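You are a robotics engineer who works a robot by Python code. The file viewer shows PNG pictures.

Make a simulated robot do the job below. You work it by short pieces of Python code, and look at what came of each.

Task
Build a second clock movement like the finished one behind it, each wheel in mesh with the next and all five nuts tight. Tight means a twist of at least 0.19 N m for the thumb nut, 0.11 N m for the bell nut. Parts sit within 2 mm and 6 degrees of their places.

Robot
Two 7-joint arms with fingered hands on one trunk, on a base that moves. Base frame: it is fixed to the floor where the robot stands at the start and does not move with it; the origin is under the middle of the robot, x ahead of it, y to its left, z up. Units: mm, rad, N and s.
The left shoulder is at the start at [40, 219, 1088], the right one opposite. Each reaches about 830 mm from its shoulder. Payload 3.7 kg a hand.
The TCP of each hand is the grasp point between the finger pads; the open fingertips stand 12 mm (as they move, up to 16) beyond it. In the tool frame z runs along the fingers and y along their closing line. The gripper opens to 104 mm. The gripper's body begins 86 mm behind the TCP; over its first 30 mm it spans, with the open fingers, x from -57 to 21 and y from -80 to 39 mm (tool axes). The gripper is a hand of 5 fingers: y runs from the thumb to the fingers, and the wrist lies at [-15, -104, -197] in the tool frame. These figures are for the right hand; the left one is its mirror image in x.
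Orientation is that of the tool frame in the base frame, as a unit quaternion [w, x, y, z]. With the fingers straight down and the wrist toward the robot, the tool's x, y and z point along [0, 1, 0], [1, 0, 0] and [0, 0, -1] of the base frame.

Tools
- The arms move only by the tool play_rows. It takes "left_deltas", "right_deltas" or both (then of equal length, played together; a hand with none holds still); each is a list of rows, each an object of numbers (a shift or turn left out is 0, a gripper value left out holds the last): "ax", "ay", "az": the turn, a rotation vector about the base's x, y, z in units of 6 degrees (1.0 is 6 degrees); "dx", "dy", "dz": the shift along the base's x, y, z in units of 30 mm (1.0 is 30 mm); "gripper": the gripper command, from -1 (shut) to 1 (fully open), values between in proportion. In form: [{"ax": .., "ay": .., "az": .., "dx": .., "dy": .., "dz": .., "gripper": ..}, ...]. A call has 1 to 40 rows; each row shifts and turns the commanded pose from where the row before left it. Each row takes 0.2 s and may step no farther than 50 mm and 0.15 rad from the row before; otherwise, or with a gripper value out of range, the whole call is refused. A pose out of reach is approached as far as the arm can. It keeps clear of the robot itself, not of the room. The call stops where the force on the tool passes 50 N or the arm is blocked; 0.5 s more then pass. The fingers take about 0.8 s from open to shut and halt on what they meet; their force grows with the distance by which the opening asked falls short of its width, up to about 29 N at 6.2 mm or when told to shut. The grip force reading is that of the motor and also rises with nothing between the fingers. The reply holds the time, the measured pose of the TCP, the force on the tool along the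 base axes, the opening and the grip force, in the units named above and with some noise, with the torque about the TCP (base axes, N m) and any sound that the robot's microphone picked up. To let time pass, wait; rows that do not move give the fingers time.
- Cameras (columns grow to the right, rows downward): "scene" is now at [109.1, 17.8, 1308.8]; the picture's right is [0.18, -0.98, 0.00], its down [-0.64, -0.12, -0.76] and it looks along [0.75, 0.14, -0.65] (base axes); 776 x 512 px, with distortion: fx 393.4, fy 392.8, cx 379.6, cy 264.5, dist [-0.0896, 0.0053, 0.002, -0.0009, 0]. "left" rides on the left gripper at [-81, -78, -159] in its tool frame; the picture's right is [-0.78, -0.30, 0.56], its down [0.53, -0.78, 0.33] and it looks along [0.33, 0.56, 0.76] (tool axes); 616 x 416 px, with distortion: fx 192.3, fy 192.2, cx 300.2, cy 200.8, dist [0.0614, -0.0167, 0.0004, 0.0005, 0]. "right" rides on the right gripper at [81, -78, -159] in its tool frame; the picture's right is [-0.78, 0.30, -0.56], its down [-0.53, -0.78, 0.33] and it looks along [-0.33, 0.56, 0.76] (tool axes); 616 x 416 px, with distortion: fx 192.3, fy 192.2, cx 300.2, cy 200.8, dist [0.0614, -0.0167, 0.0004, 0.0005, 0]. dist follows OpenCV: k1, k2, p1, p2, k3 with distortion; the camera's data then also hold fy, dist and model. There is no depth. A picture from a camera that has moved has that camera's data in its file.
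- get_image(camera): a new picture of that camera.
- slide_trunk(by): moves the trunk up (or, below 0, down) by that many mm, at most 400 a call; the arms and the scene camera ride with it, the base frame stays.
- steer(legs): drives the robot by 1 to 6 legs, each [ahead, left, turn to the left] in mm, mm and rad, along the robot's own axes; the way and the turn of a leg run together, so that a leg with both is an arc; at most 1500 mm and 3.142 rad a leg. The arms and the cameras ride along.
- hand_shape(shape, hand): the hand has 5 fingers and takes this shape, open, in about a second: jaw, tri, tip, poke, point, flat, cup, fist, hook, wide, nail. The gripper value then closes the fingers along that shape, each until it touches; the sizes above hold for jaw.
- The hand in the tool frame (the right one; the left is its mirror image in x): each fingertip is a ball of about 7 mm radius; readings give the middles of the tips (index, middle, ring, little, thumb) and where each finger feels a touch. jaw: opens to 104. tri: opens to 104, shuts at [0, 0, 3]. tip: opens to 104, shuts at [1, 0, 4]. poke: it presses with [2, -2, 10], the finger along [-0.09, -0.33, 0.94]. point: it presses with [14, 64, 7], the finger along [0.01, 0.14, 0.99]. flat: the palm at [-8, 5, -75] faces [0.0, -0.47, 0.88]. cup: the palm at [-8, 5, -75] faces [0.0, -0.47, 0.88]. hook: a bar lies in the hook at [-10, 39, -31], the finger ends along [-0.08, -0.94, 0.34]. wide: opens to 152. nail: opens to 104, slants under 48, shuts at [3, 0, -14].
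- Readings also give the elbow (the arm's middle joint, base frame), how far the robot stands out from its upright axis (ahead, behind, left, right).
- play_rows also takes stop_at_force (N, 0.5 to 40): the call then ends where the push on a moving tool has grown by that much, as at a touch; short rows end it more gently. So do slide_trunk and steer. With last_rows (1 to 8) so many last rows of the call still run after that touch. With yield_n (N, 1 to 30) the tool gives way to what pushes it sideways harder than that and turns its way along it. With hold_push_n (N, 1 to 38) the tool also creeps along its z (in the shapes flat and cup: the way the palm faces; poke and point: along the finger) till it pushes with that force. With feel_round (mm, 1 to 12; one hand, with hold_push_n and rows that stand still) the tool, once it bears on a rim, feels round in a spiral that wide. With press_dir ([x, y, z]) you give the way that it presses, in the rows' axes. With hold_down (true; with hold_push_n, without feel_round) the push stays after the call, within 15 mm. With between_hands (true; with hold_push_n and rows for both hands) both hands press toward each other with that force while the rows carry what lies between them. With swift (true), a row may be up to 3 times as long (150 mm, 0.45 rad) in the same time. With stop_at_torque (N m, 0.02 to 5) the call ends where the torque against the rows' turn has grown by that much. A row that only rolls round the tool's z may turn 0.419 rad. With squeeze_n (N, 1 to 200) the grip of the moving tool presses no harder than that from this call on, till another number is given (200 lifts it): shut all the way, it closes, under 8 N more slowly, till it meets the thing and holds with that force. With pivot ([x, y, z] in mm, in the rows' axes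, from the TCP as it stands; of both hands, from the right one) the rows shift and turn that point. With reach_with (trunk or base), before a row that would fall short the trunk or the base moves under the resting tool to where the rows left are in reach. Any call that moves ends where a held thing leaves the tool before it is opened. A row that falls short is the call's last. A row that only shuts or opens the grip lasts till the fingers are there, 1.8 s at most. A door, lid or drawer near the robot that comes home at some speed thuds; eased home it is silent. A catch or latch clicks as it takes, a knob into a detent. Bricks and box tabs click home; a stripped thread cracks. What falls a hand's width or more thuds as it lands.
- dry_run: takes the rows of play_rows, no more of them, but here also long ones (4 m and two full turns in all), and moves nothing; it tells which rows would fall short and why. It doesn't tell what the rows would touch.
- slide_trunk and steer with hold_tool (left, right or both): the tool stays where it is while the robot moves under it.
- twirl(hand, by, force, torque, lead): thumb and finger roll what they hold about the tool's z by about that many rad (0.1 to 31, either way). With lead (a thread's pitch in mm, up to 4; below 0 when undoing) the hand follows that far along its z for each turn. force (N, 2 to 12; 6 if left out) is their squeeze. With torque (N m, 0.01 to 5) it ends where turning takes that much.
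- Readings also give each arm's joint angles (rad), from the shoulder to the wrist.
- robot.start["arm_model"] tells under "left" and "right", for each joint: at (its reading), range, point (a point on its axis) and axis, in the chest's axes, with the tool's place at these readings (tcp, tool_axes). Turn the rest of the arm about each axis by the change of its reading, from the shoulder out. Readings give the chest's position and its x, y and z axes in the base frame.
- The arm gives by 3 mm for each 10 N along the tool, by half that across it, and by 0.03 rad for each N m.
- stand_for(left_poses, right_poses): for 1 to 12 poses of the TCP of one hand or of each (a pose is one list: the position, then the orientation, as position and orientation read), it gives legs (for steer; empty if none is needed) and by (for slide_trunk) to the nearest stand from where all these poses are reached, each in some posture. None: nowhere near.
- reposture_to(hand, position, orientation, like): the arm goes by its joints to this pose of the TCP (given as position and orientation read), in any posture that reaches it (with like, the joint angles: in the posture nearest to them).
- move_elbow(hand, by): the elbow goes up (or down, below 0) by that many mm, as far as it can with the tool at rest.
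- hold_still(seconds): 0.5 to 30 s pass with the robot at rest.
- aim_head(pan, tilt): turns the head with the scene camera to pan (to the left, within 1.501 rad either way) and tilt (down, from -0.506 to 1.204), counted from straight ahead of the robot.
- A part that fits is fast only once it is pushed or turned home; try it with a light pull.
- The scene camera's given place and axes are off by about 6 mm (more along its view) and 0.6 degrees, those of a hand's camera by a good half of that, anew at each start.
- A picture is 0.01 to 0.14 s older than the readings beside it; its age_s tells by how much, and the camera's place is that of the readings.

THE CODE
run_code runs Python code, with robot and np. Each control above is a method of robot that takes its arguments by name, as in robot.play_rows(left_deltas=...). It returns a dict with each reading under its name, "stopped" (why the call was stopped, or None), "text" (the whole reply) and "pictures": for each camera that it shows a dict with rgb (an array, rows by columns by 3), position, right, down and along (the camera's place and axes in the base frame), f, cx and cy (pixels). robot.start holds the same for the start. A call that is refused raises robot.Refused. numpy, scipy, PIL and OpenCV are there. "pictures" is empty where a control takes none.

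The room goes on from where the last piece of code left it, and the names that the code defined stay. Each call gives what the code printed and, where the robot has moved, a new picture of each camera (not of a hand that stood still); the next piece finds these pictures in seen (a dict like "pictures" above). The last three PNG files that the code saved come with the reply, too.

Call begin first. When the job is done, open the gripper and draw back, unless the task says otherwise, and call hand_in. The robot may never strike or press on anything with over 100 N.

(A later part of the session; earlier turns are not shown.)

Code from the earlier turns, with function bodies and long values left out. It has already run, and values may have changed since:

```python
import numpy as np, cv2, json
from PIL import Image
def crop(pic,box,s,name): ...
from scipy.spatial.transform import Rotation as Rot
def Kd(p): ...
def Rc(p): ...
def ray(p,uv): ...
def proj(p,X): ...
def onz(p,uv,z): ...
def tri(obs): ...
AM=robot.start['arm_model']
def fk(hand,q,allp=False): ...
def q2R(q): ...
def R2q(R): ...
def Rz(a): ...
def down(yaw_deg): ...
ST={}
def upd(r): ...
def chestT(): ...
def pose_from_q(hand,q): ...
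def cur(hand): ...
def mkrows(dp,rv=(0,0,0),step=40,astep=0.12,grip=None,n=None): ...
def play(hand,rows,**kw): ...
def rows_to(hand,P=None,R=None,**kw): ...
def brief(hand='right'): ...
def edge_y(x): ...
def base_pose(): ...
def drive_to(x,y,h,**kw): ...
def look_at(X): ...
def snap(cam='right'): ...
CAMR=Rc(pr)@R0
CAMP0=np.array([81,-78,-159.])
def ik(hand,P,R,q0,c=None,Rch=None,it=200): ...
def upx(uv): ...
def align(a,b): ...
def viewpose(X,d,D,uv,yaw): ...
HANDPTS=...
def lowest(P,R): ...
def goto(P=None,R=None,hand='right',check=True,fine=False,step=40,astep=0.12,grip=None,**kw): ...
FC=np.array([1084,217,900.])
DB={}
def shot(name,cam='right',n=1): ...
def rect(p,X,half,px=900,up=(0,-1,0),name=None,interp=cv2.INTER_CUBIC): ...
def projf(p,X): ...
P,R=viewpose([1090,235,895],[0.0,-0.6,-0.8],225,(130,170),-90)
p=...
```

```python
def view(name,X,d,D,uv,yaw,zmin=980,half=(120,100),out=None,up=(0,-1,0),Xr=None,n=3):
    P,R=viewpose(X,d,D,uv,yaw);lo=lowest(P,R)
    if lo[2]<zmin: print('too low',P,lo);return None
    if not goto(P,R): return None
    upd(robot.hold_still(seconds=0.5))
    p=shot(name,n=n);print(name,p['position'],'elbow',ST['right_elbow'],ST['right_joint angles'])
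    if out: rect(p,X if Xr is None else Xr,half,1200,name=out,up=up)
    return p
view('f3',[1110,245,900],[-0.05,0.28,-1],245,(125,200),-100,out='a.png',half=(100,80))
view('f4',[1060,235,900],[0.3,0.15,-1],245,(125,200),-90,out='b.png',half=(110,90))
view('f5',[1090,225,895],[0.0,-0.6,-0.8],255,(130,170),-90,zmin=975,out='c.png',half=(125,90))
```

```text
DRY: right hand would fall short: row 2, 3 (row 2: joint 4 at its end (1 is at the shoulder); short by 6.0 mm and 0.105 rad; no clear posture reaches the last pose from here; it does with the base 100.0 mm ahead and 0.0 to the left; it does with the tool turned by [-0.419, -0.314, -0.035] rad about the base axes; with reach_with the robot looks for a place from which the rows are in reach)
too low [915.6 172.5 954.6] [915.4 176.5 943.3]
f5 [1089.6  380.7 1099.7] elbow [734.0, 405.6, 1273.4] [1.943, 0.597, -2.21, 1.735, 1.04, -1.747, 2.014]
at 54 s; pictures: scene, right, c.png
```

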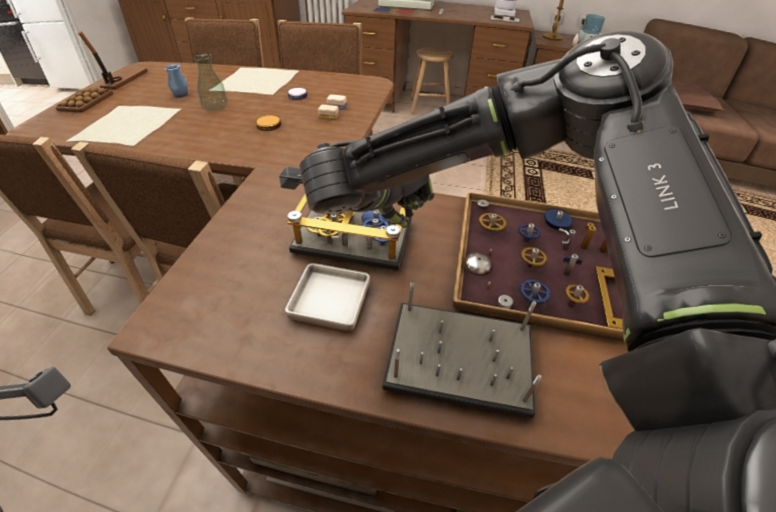

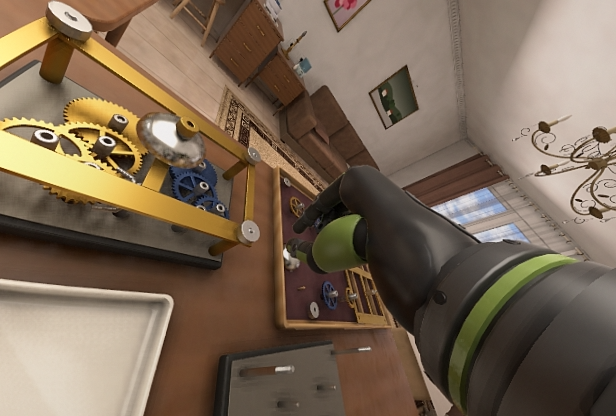

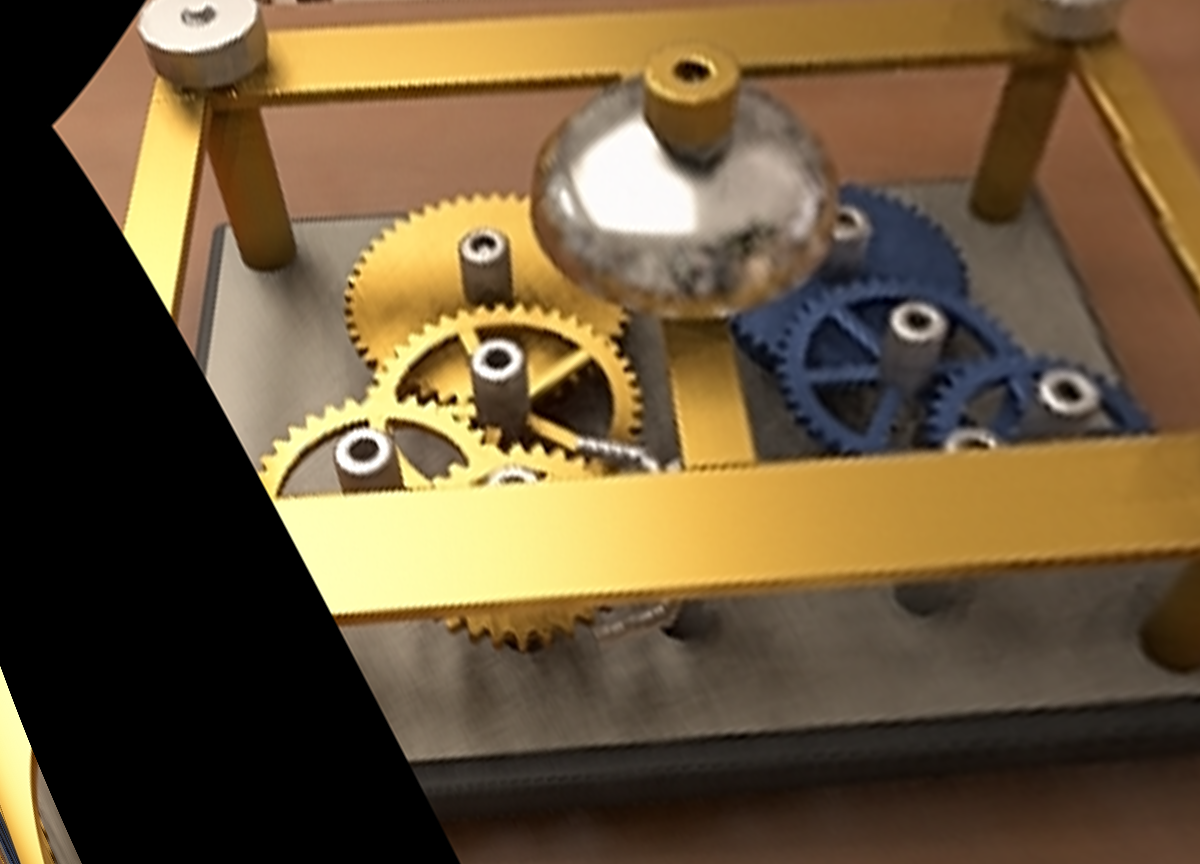

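```python
goto(cur('right')[0]+[0,0,120])
x,y,h=base_pose()
drive_to(960,edge_y(960)+322,h)
view('f3',[1110,245,900],[-0.05,0.28,-1],255,(125,200),-100,zmin=975,out='a.png',half=(100,80))
view('f4',[1085,235,900],[-0.45,0.1,-1],235,(125,200),-90,zmin=985,out='b.png',half=(110,90))
```

```text
drive None [944.3 892.3] -0.785
f3 [1124.2  177.5 1147.4] elbow [846.0, 397.1, 1242.3] [1.808, 0.735, -2.004, 0.82, 1.553, -1.66, 0.82]
f4 [1182.2  215.2 1115.8] elbow [915.3, 415.4, 1250.7] [1.831, 0.511, -2.189, 0.764, 1.398, -1.737, 0.764]
at 62 s; pictures: scene, right, left, a.png, b.png
```

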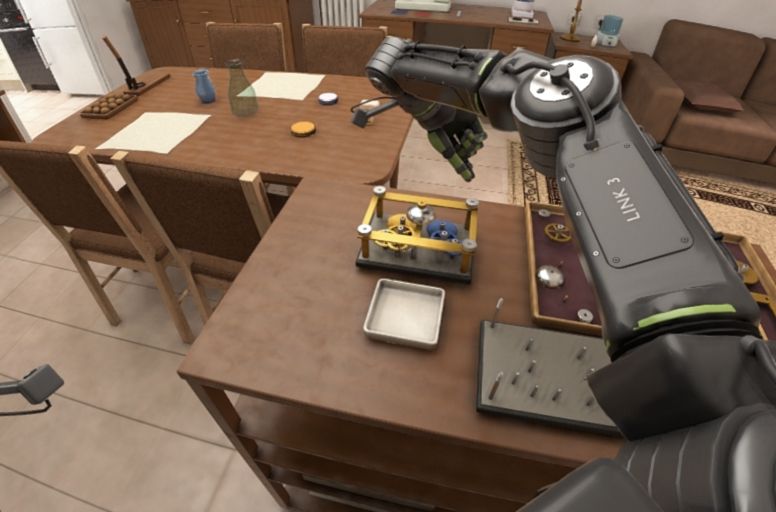

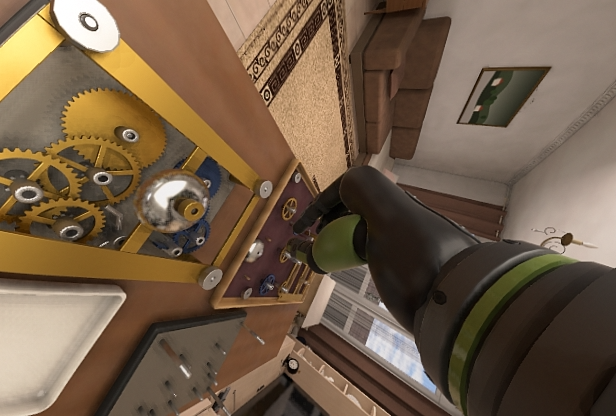

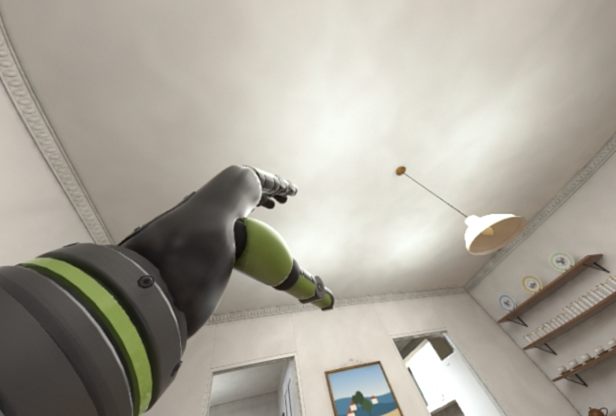

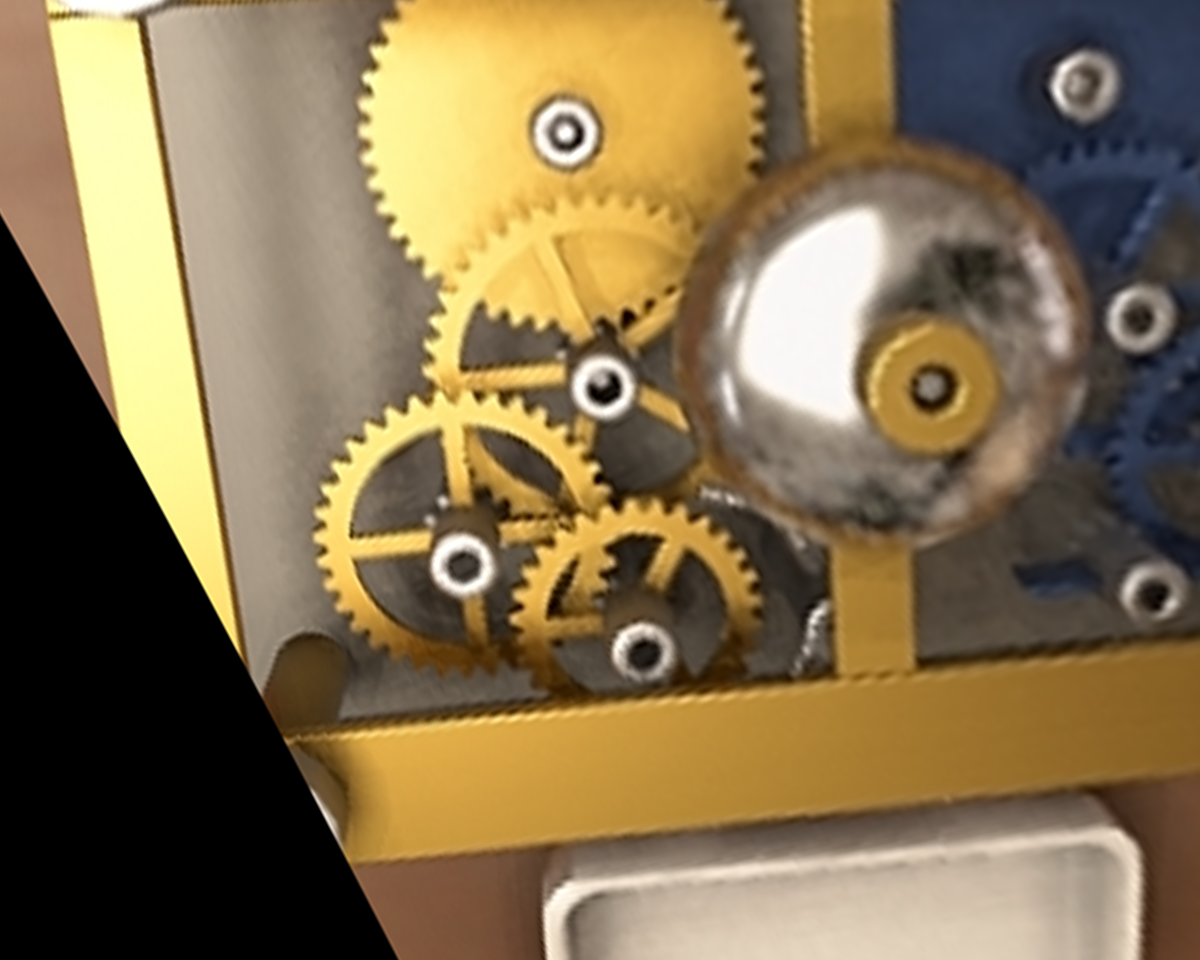

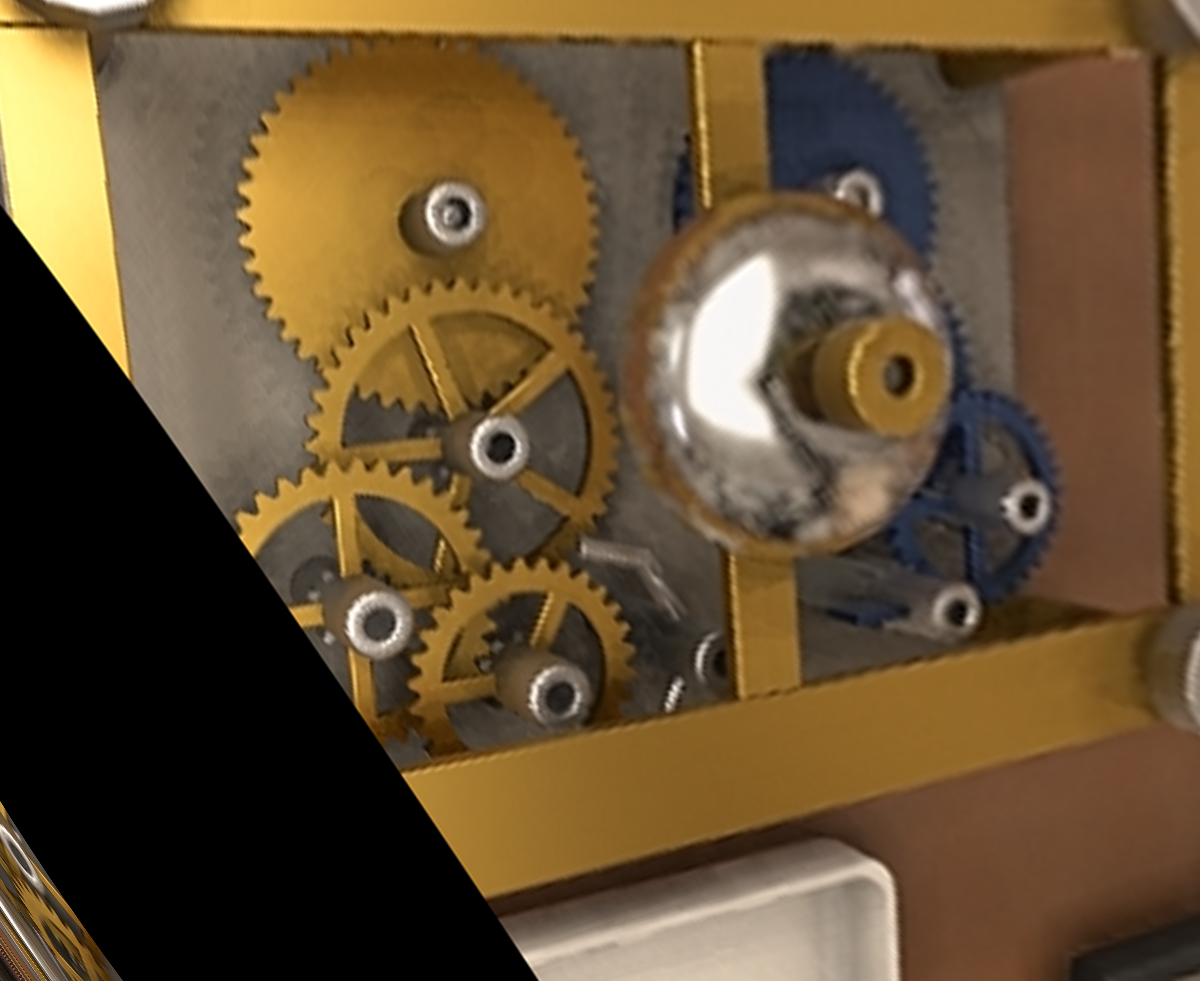

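```python
goto(cur('right')[0]+[0,60,130])
goto(None,down(-70))
x,y,h=base_pose()
drive_to(700,edge_y(700)+322,h)
look_at([760,330,870])
view('t1',[760,220,880],[0,0,-1],250,(130,200),-70,zmin=960,out='a.png',half=(150,150))
```

```text
drive None [714.9 872.2] -0.787
t1 [ 759.8  218.5 1128.6] elbow [449.6, 403.1, 1227.4] [1.965, 1.227, -2.091, 1.382, 1.288, -1.218, 0.564]
at 72 s; pictures: scene, right, left, a.png
```

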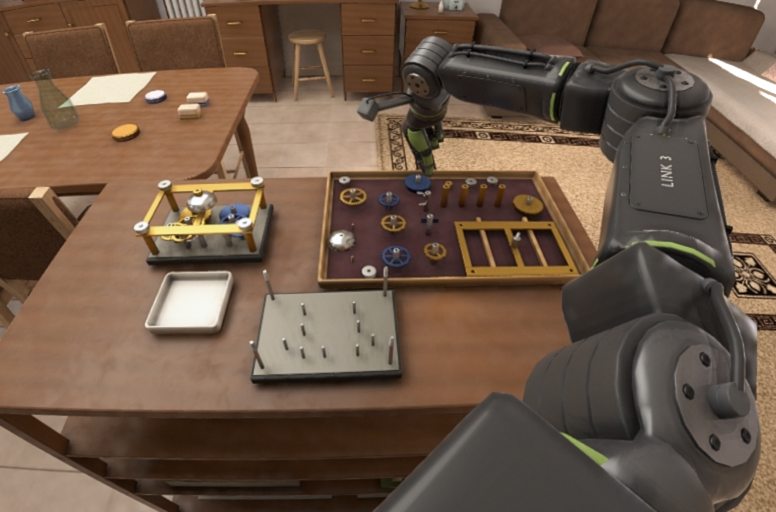

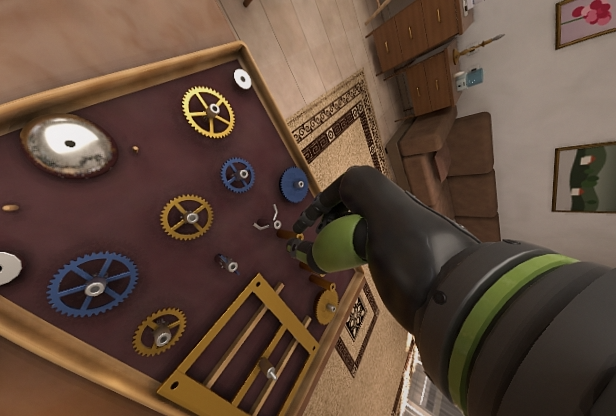

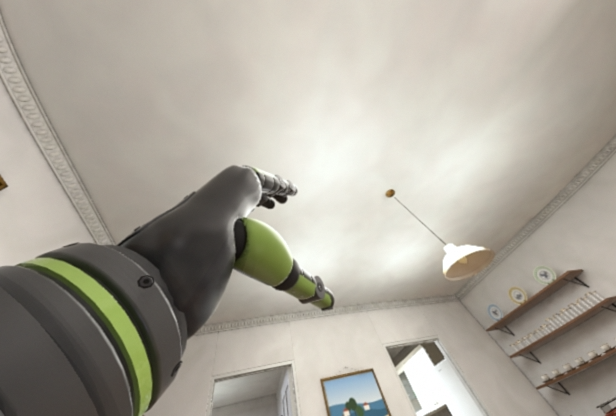

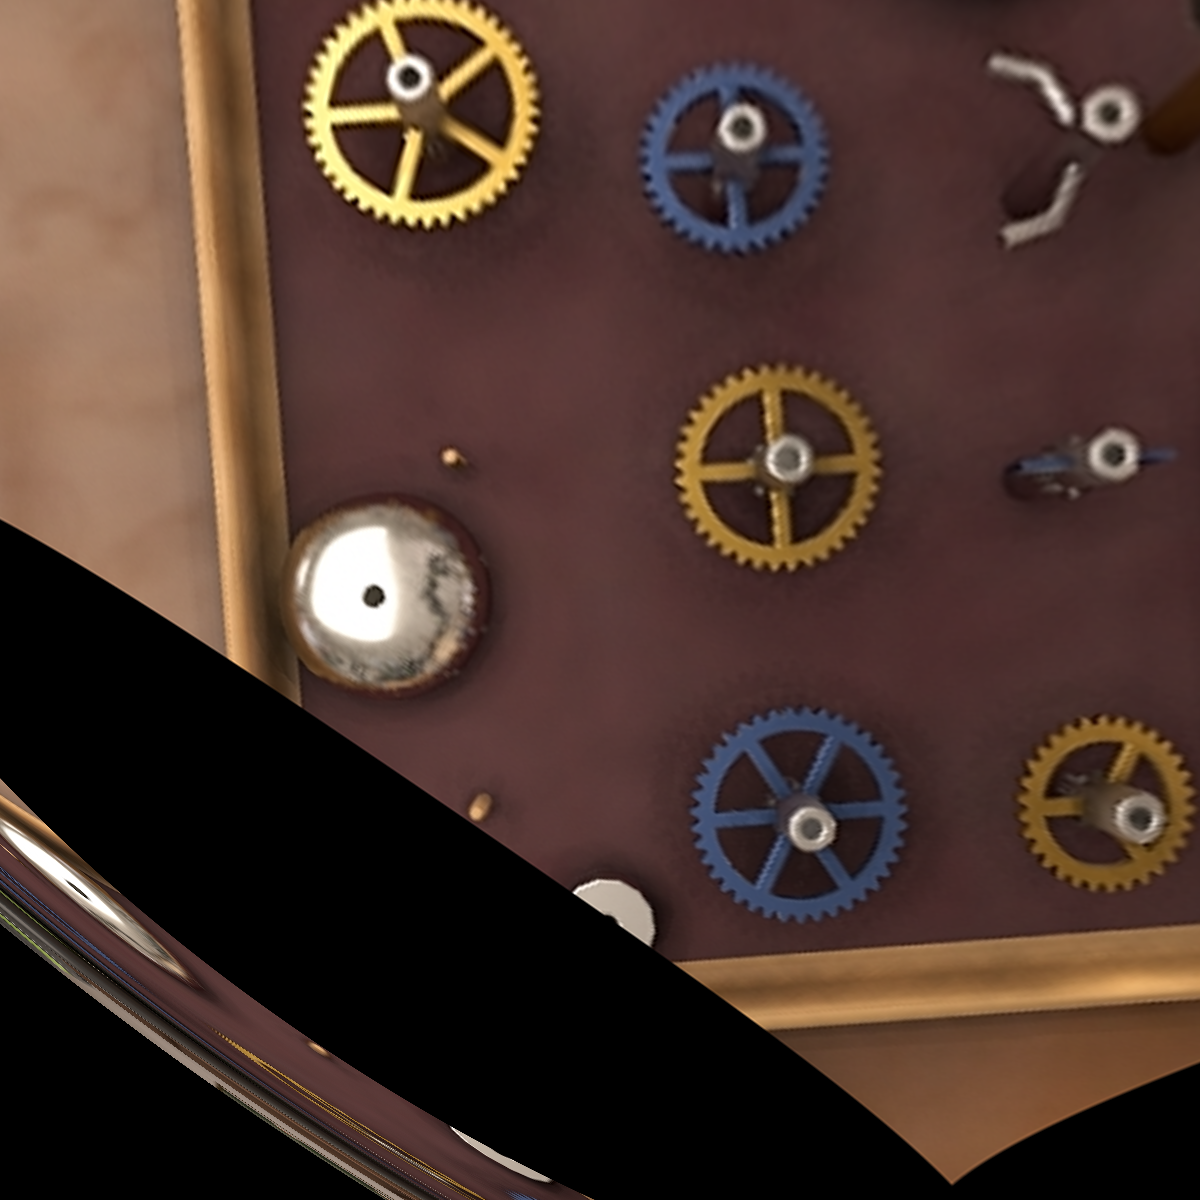

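```python
def pshot(name,P,R,zmin=950):
    if lowest(np.array(P,float),R)[2]<zmin: print(name,'low');return
    if not goto(P,R): print(name,'skip');return
    upd(robot.hold_still(seconds=0.5));p=shot(name,n=2);print(name,p['position'],ST['right_elbow'],ST['right_joint angles']);return p
def tilt(R,rx,ry): return Rot.from_rotvec(np.radians([rx,ry,0])).as_matrix()@R
pshot('c1',[720,170,990],down(-70))
pshot('c2',[640,110,980],down(-85))
pshot('c3',[540,110,980],down(-85))
pshot('c4',[440,130,980],down(-100))
pshot('c5',[400,220,980],down(-70))
pshot('c6',[540,230,980],down(-45))
pshot('c7',[650,250,980],down(-110))
pshot('c8',[740,260,1000],down(-45))
pshot('c9',[800,300,1000],down(-80))
Image.fromarray(np.vstack([np.hstack([DB[k]['rgb'] for k in row if k in DB]) for row in (['c1','c2','c3'],['c4','c5','c6'],['c7','c8','c9'])])).save('a.png')
```

```text
c1 [ 768.1  273.6 1148.2] [404.3, 425.3, 1212.3] [2.011, 1.382, -2.086, 1.7, 1.15, -1.014, 0.899]
c2 [ 714.1  197.  1140.8] [395.5, 427.5, 1205.2] [1.955, 1.421, -2.047, 1.484, 1.14, -1.021, 0.913]
c3 [ 613.2  196.7 1137.7] [347.7, 465.7, 1181.2] [1.967, 1.634, -1.979, 1.456, 1.185, -0.998, 0.641]
c4 [ 534.7  193.6 1139.4] [316.3, 508.3, 1150.3] [2.037, 1.819, -1.925, 1.484, 1.061, -1.145, 0.714]
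c5 [ 452.8  323.5 1138.1] [282.1, 596.5, 1103.1] [2.086, 2.159, -1.773, 1.655, 1.361, -1.178, -0.079]
c6 [ 541.4  344.  1141.8] [300.8, 543.5, 1121.6] [2.105, 1.979, -1.911, 1.761, 1.545, -1.121, -0.218]
c7 [ 754.6  295.8 1136.5] [375.7, 441.6, 1197.4] [1.998, 1.499, -2.07, 2.065, 0.918, -1.574, 1.723]
c8 [ 744.8  373.3 1161.9] [377.0, 442.7, 1196.1] [1.962, 1.515, -1.948, 1.957, 1.293, -0.995, 0.527]
c9 [ 866.3  394.7 1158.6] [457.4, 397.4, 1228.0] [1.944, 1.194, -1.967, 2.101, 1.005, -1.422, 1.574]
at 90 s; pictures: scene, right, a.png
```

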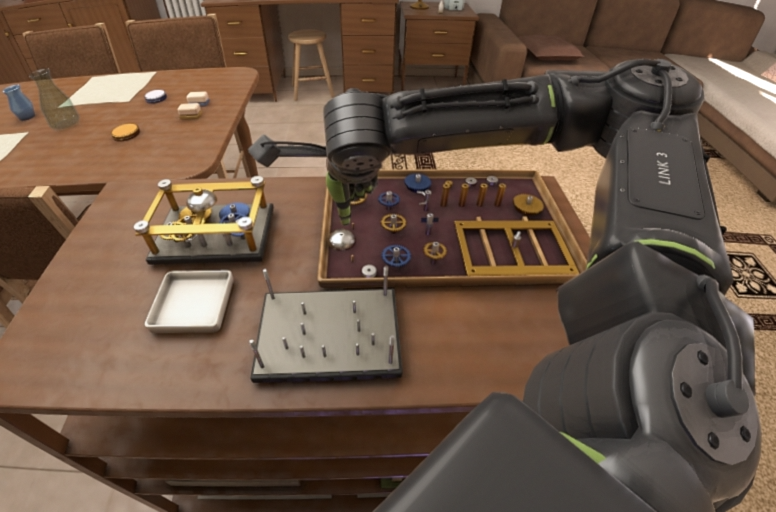

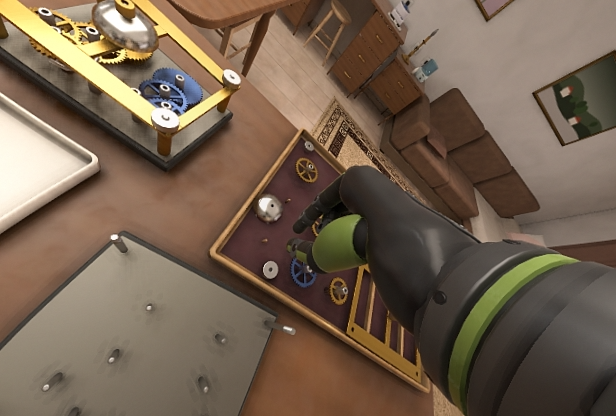

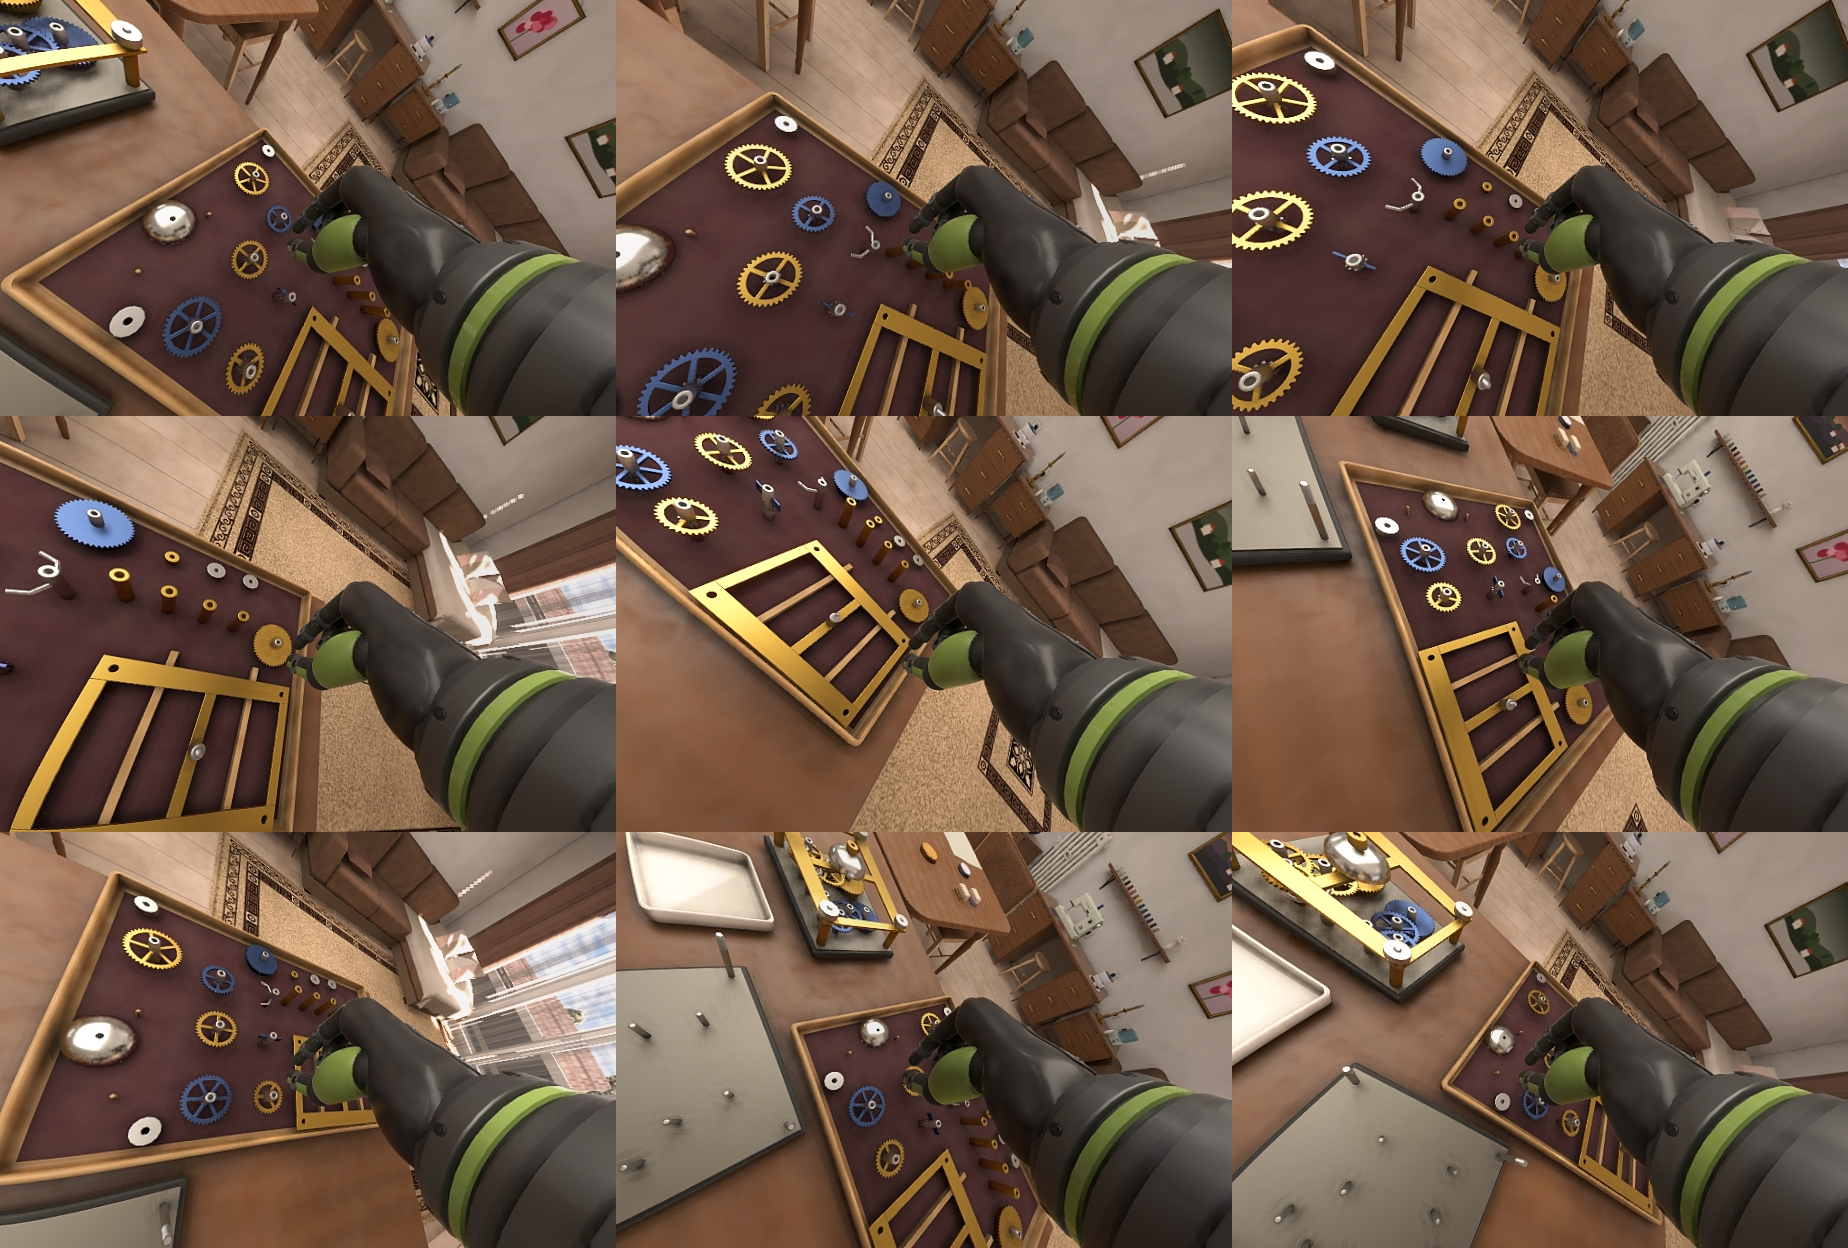

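```python
man={'G2':{'c1':(256,174),'c2':(144,160),'c3':(37,86),'c7':(154,109)},
'B3':{'c1':(284,217),'c2':(201,209),'c3':(108,148)},
'G3':{'c1':(255,257),'c2':(156,277),'c3':(26,213),'c7':(220,194)},
'B2':{'c1':(196,327),'c2':(66,399),'c7':(210,265)},
'G4':{'c1':(251,372),'c3':(18,380),'c7':(273,263)},
'FLY':{'c1':(292,297),'c2':(223,310),'c3':(122,260)},
'ANC':{'c2':(259,244),'c3':(185,197),'c4':(49,155)},
'B1':{'c3':(215,151),'c4':(95,97)},
'G1':{'c4':(277,227),'c3':(325,277),'c5':(304,186)},
'N1':{'c1':(268,151),'c2':(170,123),'c3':(88,60),'c7':(146,72)},
'N2':{'c1':(127,321),'c7':(144,299),'c6':(154,109)},
'N3':{'c3':(284,201),'c4':(216,154),'c5':(284,125)},
'N4':{'c4':(250,165),'c5':(302,144)},
'NB':{'c3':(255,187),'c4':(172,141)},
'P1':{'c3':(227,204),'c4':(120,159),'c5':(235,86)},'P2':{'c3':(256,220),'c4':(169,176),'c5':(254,107)},'P3':{'c3':(281,237),'c4':(209,189),'c5':(272,129)},'P4':{'c4':(243,200),'c5':(288,149)},
'BELL':{'c1':(173,218),'c7':(99,203),'t1':(69,143)},
'H1':{'c1':(315,317),'c2':(269,316),'c3':(201,278),'c4':(113,252)},'H2':{'c2':(368,346),'c3':(320,319),'c4':(282,278),'c5':(289,224)},
'H3':{'c5':(95,179),'c6':(199,242),'t1':(175,384)},'H4':{'c5':(231,295),'c6':(253,405),'c4':(264,403)}}
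X0={}
for k,o in man.items():
    X0[k],e=tri([(DB[v],uv) for v,uv in o.items()]);print(k,X0[k],e)
def ortho(p,X,half,s=10,name=None):
    n=int(2*half*s)+1;g=(np.arange(n)-n//2)/s
    # picture right = -x, picture down = +y (as seen from the aisle)
    W=np.stack([X[0]-g[None,:]+0*g[:,None],X[1]+g[:,None]+0*g[None,:],np.full((n,n),X[2])],-1)
    m=projf(p,W.reshape(-1,3)).reshape(n,n,2).astype(np.float32)
    im=cv2.remap(p['rgb'],m[...,0],m[...,1],cv2.INTER_CUBIC)
    if name: Image.fromarray(im).save(name)
    return im
tiles=[]
for k,v in [('G2','c3'),('G3','c3'),('B2','c2'),('G4','c3'),('FLY','c3'),('ANC','c4'),('B1','c4'),('G1','c4'),('N1','c3'),('N2','c1'),('N3','c4'),('NB','c4'),('P1','c4'),('BELL','t1'),('H1','c4'),('H3','c5')]:
    im=ortho(DB[v],X0[k],15,10).copy()
    for t in range(0,301,50): im[t,:6]=(0,255,0);im[:6,t]=(0,255,0)
    cv2.putText(im,k,(10,25),0,0.7,(0,255,255),2);tiles.append(im)
Image.fromarray(np.vstack([np.hstack(tiles[i:i+4]) for i in range(0,16,4)])).save('a.png')
```

```text
G2 [805.3  98.5 895.8] [0.6, 1.3, 0.7, 1.5]
B3 [728.5 113.1 902.4] [1.4, 1.2, 0.6]
G3 [718.1 188.7 903.6] [1.5, 0.9, 0.7, 2.6]
B2 [712.2 273.1 898.1] [0.3, 0.9, 0.7]
G4 [642.  267.7 909.9] [0.4, 0.3, 0.4]
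FLY [648.2 188.2 909.1] [0.7, 1.0, 0.5]
ANC [649.7 112.2 905.8] [1.0, 1.4, 0.4]
B1 [666.7  28.5 887.7] [0.9, 0.9]
G1 [427.5  93.4 891.9] [2.2, 1.2, 2.2]
N1 [831.4  27.2 873.3] [0.9, 1.7, 0.2, 1.0]
N2 [759.8 304.5 877.7] [0.9, 0.8, 1.1]
N3 [540.9  16.5 876.1] [0.5, 0.7, 1.1]
N4 [491.    5.6 874.7] [0.5, 0.5]
NB [593.1  28.5 874.7] [0.3, 0.3]
P1 [609.9  95.7 914.1] [0.9, 0.5, 0.6]
P2 [570.7  93.3 915.9] [0.9, 1.2, 0.7]
P3 [530.8  90.8 914.7] [1.1, 0.4, 1.1]
P4 [491.   86.1 912.2] [0.2, 0.2]
BELL [817.5 218.9 878.6] [0.9, 0.6, 0.3]
H1 [581.7 170.6 875.9] [0.8, 0.6, 0.3, 0.8]
H2 [393.6 146.7 868.8] [9.8, 6.7, 11.1, 3.3]
H3 [573.9 296.4 876.7] [0.7, 1.7, 1.1]
H4 [388.8 283.5 875.3] [1.9, 2.1, 1.1]
at 90 s; pictures: a.png
```

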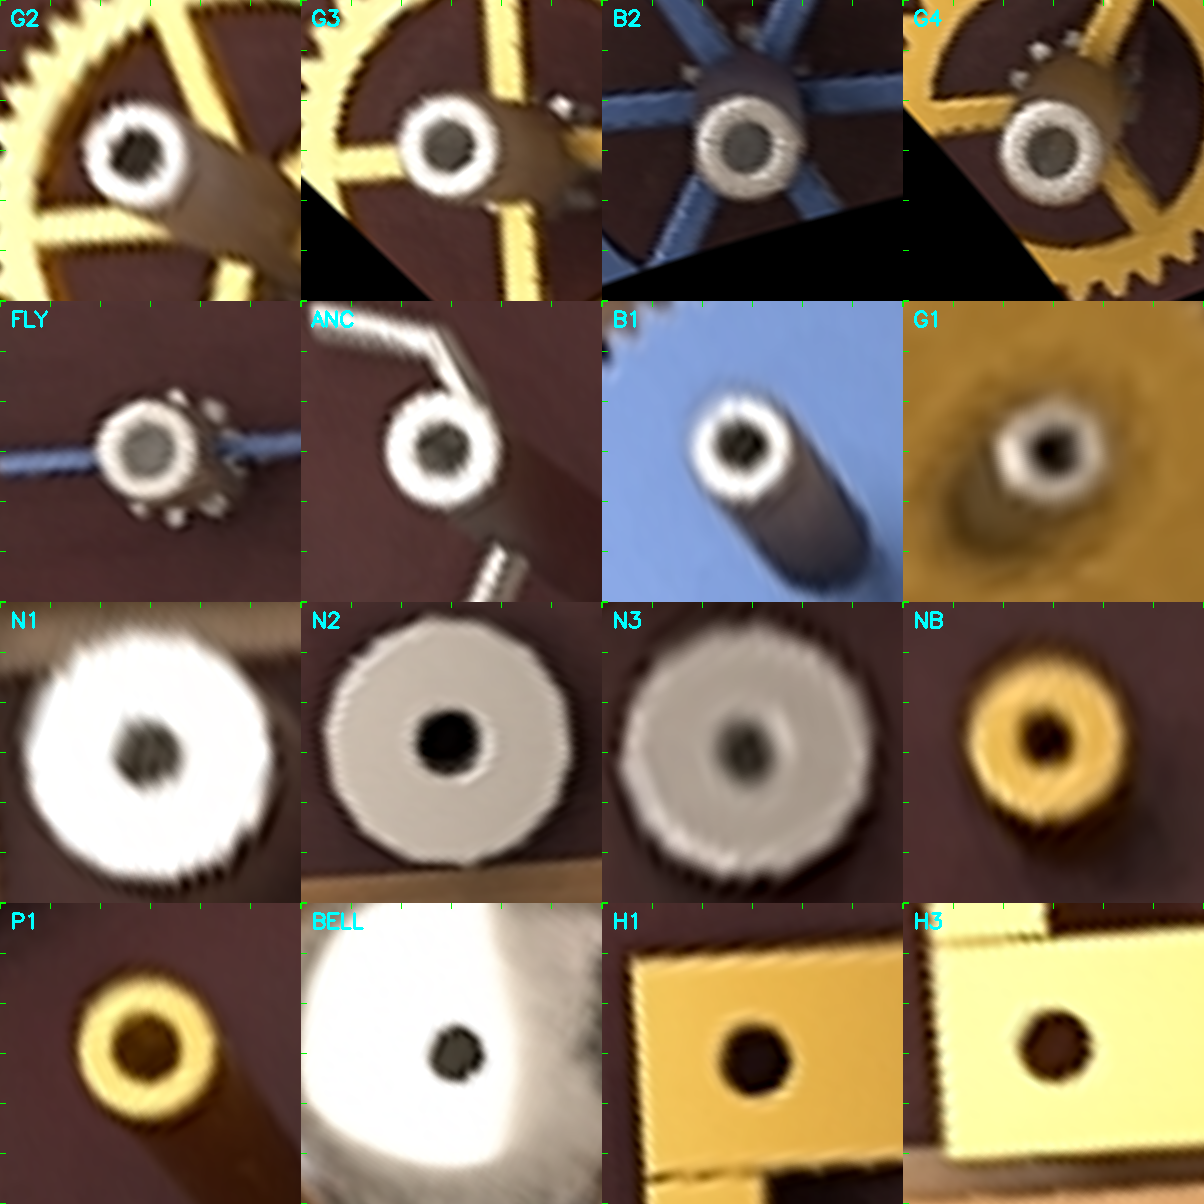

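```python
from scipy.optimize import least_squares
for k,p in DB.items():
    t,Rt=p['tool'];print(k,Rt.T@(p['position']-t),(Rot.from_matrix(CAMR.T@(Rc(p)@Rt)).as_rotvec()*1000))
def hole(p,X,rin,rout,search=3.0,s=8):
    half=rout+search+0.5
    im=ortho(p,X,half,s).astype(np.float32);g=im[...,0]*.4+im[...,1]*.45+im[...,2]*.15
    m=int(rout*s);yy,xx=np.mgrid[-m:m+1,-m:m+1]/s;r=np.hypot(xx,yy)
    T=(1/(1+np.exp(-(r-rin)/0.35))).astype(np.float32);M=(r<=rout).astype(np.float32)
    res=cv2.matchTemplate(g,T,cv2.TM_CCOEFF_NORMED,mask=M);res[~np.isfinite(res)]=0
    j,i=np.unravel_index(res.argmax(),res.shape);sc_=float(res[j,i]);di=dj=0
    if 0<i<res.shape[1]-1 and 0<j<res.shape[0]-1:
        di=.5*(res[j,i-1]-res[j,i+1])/(res[j,i-1]-2*res[j,i]+res[j,i+1]);dj=.5*(res[j-1,i]-res[j+1,i])/(res[j-1,i]-2*res[j,i]+res[j+1,i])
    else: sc_=0
    c=g.shape[0]//2
    W=np.array([X[0]-(i+di+m-c)/s,X[1]+(j+dj+m-c)/s,X[2]])
    return projf(p,W)[0],sc_,W
def spec(k):
    if k[0]=='N' and k!='NB': return 3.2,6.5
    if k=='NB': return 2.5,6
    if k[0]=='P': return 3.5,6
    if k[0]=='H': return 3.6,6.5
    if k=='BELL': return 2.7,5
    return 2.5,4.2
X0['H2'],e=tri([(DB[v],uv) for v,uv in man['H2'].items() if v in('c4','c5')]);print(X0['H2'],e)
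def inimg(p,X,m=8):
    Xc=Rc(p)@(X-p['position'])
    if Xc[2]<20 or np.hypot(Xc[0],Xc[1])/Xc[2]>1.95: return False
    u,v=projf(p,X)[0];h,w=p['rgb'].shape[:2];return m<u<w-m and m<v<h-m
def collect(X0,views,thr=0.85,search=3,cams=None):
    obs=[]
    for k,X in X0.items():
        for v in views:
            p=DB[v] if cams is None else cams(DB[v])
            if not inimg(p,X): continue
            uv,sc_,W=hole(p,X,*spec(k),search=search)
            if sc_>thr and np.linalg.norm(X-p['position'])<420: obs.append((k,v,uv,sc_))
    return obs
cviews=['t1']+['c%d'%i for i in range(1,10)]
obs=collect(X0,cviews);print(len(obs))
def corr(p,c,dv=None):
    q=dict(p);R=Rc(p)
    pos=p['position']+R.T@c[:3];R=Rot.from_rotvec(c[3:6]/1000).as_matrix()@R
    if dv is not None:
        pos=pos+dv[:3];R=R@Rot.from_rotvec(dv[3:6]/1000).as_matrix().T
    q['position']=pos;q['right'],q['down'],q['along']=R;return q
def BA(obs,X0,views,sp=0.3,sr=1.0,c0=None,fixc=False,spx=0.2):
    ks=sorted({o[0] for o in obs});ki={k:i for i,k in enumerate(ks)};vi={v:i for i,v in enumerate(views)}
    byv={v:[o for o in obs if o[1]==v] for v in views}
    c0=np.zeros(6) if c0 is None else c0
    def f(x,raw=False):
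        c=x[:6];dv=x[6:6+6*len(views)].reshape(-1,6);X=x[6+6*len(views):].reshape(-1,3);out=[]
        for v in views:
            if not byv[v]: continue
            p=corr(DB[v],c,dv[vi[v]]);out.append((projf(p,X[[ki[o[0]] for o in byv[v]]])-np.array([o[2] for o in byv[v]])).ravel())
        out=np.concatenate(out)
        if raw: return out.reshape(-1,2)
        return np.r_[out/spx,(dv/np.r_[[sp]*3,[sr]*3]).ravel(),(c-c0)/(np.r_[4,4,4,8,8,8]*(1e-3 if fixc else 1)),(X-np.array([X0[k] for k in ks])).ravel()/20]
    x0=np.r_[c0,np.zeros(6*len(views)),np.array([X0[k] for k in ks]).ravel()]
    s=least_squares(f,x0,loss='soft_l1',x_scale='jac')
    x=s.x;res=f(x,True);cov=np.linalg.pinv(s.jac.T@s.jac)
    order=[o for v in views for o in byv[v]]
    return x[:6],dict(zip(views,x[6:6+6*len(views)].reshape(-1,6))),dict(zip(ks,x[6+6*len(views):].reshape(-1,3))),res,order,np.sqrt(np.diag(cov))
c,dv,X1,res,order,sd=BA(obs,X0,cviews)
print('c',c,sd[:6],'rms',np.sqrt((res**2).mean()),np.median(np.abs(res)))
for v in cviews: print(v,dv[v])
for o,r in zip(order,res):
    if np.linalg.norm(r)>0.6: print(o[0],o[1],r,o[3])
for k in X1: print(k,X1[k],sum(o[0]==k for o in obs))
```

```text
f1 [  81.   -79.7 -159.9] [-0.3 -1.   0.4]
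f2 [  82.7  -79.1 -158.4] [ 1.7 -0.7 -1.3]
f5 [  81.8  -78.9 -159.4] [-0.5  0.2  2.2]
f3 [  80.5  -80.6 -159.5] [ 0.7 -0.9  2.5]
f4 [  83.1  -80.5 -159.2] [-1.2 -2.7  2.9]
t1 [  81.1  -80.7 -159.4] [-0.9 -1.6 -0.2]
c1 [  80.3  -80.2 -159.3] [ 1.  -0.5 -1.2]
c2 [  82.8  -79.9 -158.5] [1.4 0.4 2.4]
c3 [  81.7  -79.6 -158.6] [-2.1 -3.5  2.1]
c4 [  83.1  -80.3 -159.5] [-2.6 -0.5  1. ]
c5 [  81.5  -78.2 -160.7] [-1.6 -2.3  0.4]
c6 [  82.8  -79.5 -159. ] [ 3.8 -2.   0.9]
c7 [  83.   -79.5 -159. ] [-0.2  0.4  3.4]
c8 [  82.4  -79.9 -159.7] [ 0.5 -0.5  1.6]
c9 [  82.2  -79.1 -158.5] [0.8 0.3 0.9]
[397.3 158.8 880.6] [0.8, 0.8]
110
c [ 1.1 -0.5 -6.3  1.2 -0.5  1.3] [0.9 0.7 1.3 1.6 1.6 1.5] rms 0.06706575824153096 0.039139445275452545
t1 [ 0.2  0.2 -0.2  0.9 -0.8  1.2]
c1 [ 0.5 -0.2 -0.4 -0.4 -1.6  0.6]
c2 [-0.3 -0.1 -0.2  0.2  0.  -1.4]
c3 [ 0.4 -0.3  0.5 -0.9 -0.2 -0.2]
c4 [-0.2  0.   0.3 -0.   0.3 -0.3]
c5 [ 0.2  0.6 -0.   0.5  0.1  0.5]
c6 [-0.3 -0.3 -0.1 -0.9  1.   0.5]
c7 [ 0.   0.2  0.9  0.5 -0.5 -0.9]
c8 [-0.1  0.1 -0.3  0.5 -0.1 -0.3]
c9 [-0.2 -0.1  0.2 -0.4  1.6 -0.1]
ANC [650.6 115.7 914.3] 6
B1 [667.1  33.2 897.1] 4
B2 [713.4 275.7 903.7] 6
B3 [730.5 116.6 909.3] 5
BELL [819.1 222.1 884.1] 4
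FLY [649.8 190.8 915.6] 7
G1 [428.4  96.1 897.4] 5
G2 [806.5 102.4 903.5] 5
G3 [719.8 191.  909.6] 5
G4 [643.7 270.5 915.8] 7
H1 [582.9 174.  880.6] 9
H2 [397.5 161.4 880. ] 2
H3 [574.3 299.7 880.9] 6
H4 [389.  287.4 880.6] 3
N1 [832.6  30.4 879.4] 5
N2 [761.  306.7 879.6] 5
N3 [543.1  17.4 878.8] 3
N4 [492.3   8.  879.1] 2
NB [595.5  29.1 879. ] 4
P1 [611.9  97.8 919.3] 4
P2 [572.1  94.7 919.2] 5
P3 [532.3  91.9 919.4] 5
P4 [492.5  88.9 919.5] 3
at 90 s; pictures: none, as the robot has not moved
```

```python
CC=c.copy()
def cc(p): return corr(p,CC)
T=[];C=[]
for i in range(8):
    upd(robot.hold_still(seconds=0.5));p=snap()
    t,Rt=cur('right');T.append(np.r_[t,Rot.from_matrix(Rt@down(-80).T).as_rotvec()*1000]);C.append(np.r_[p['position'],Rot.from_matrix(Rc(p)@Rc(DB['c9']).T).as_rotvec()*1000])
np.set_printoptions(precision=2)
print(np.array(T));print(np.array(C))
g=robot.get_image(camera='right');print(g.keys())
```

```text
[[ 799.1   301.8  1000.4    -3.98   -0.35    3.71]
 [ 799.1   301.8  1000.4    -3.98   -0.35    3.71]
 [ 799.1   301.8  1000.4    -3.98   -0.35    3.71]
 [ 799.1   301.8  1000.4    -3.98   -0.35    3.71]
 [ 799.1   301.8  1000.4    -3.98   -0.35    3.71]
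 [ 799.1   301.8  1000.4    -3.98   -0.35    3.71]
 [ 799.1   301.8  1000.4    -3.98   -0.35    3.71]
 [ 799.1   301.8  1000.4    -3.98   -0.35    3.71]]
[[ 866.1   394.7  1158.6    -0.33    0.26    0.41]
 [ 866.1   394.7  1158.6    -0.28    0.3     0.32]
 [ 866.1   394.7  1158.6    -0.28    0.27    0.29]
 [ 866.1   394.7  1158.6    -0.36    0.24    0.28]
 [ 866.1   394.7  1158.6    -0.33    0.27    0.38]
 [ 866.1   394.7  1158.6    -0.33    0.27    0.38]
 [ 866.1   394.7  1158.6    -0.32    0.27    0.34]
 [ 866.1   394.7  1158.6    -0.36    0.24    0.28]]
dict_keys(['stopped', 'text', 'taken', 'pictures'])
at 94 s; pictures: scene
```

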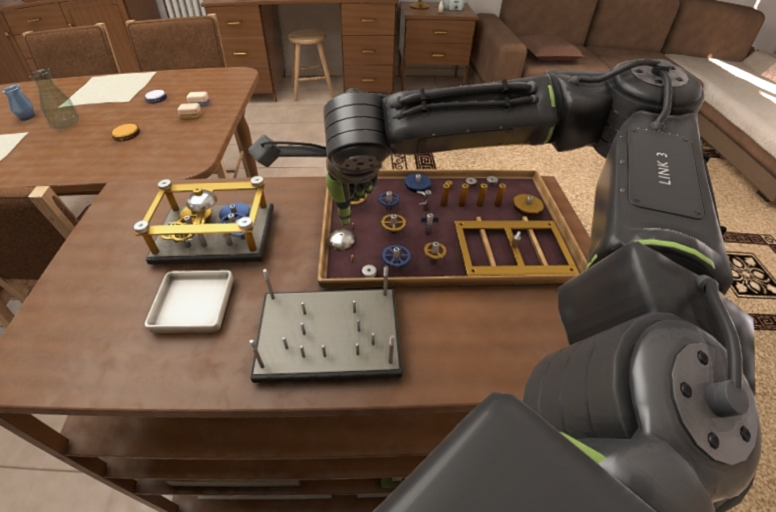

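```python
np.set_printoptions(precision=1)
goto([800,280,1060],down(-60))
x,y,h=base_pose()
drive_to(590,edge_y(590)+318,h)
look_at([800,380,870])
pshot('b1',[790,330,1000],down(-60),zmin=975)
pshot('b2',[850,400,990],down(-45),zmin=975)
pshot('b3',[790,430,990],down(-60),zmin=975)
pshot('b4',[760,400,1010],down(-85),zmin=975)
pshot('b5',[880,380,990],down(-10),zmin=975)
pshot('b6',[740,440,990],down(-30),zmin=975)
Image.fromarray(np.vstack([np.hstack([DB[k]['rgb'] for k in row if k in DB]) for row in (['b1','b2','b3'],['b4','b5','b6'])])).save('a.png')
```

```text
drive None [591.6 874.8] -0.789
b1 [ 822.3  439.5 1158.6] [418.9, 365.7, 1234.9] [1.841, 0.92, -1.901, 1.929, 1.044, -1.229, 1.407]
b2 [ 854.2  515.7 1151.6] [474.6, 365.4, 1234.1] [1.796, 0.754, -1.861, 1.944, 1.042, -1.161, 1.358]
b3 [ 822.4  542.2 1149.7] [453.8, 367.6, 1240.4] [1.845, 0.812, -1.887, 2.199, 1.0, -1.417, 1.724]
b4 [ 833.6  486.6 1170.8] [455.0, 368.1, 1248.3] [1.88, 0.805, -1.857, 2.136, 1.136, -1.663, 2.014]
b5 [ 815.6  475.3 1148. ] [466.5, 362.7, 1223.3] [1.738, 0.784, -1.829, 1.691, 1.449, -0.791, 0.379]
b6 [ 715.3  552.  1150.7] [350.2, 380.7, 1220.8] [1.841, 1.15, -1.887, 2.344, 1.044, -1.07, 1.096]
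at 112 s; pictures: scene, right, left, a.png
```

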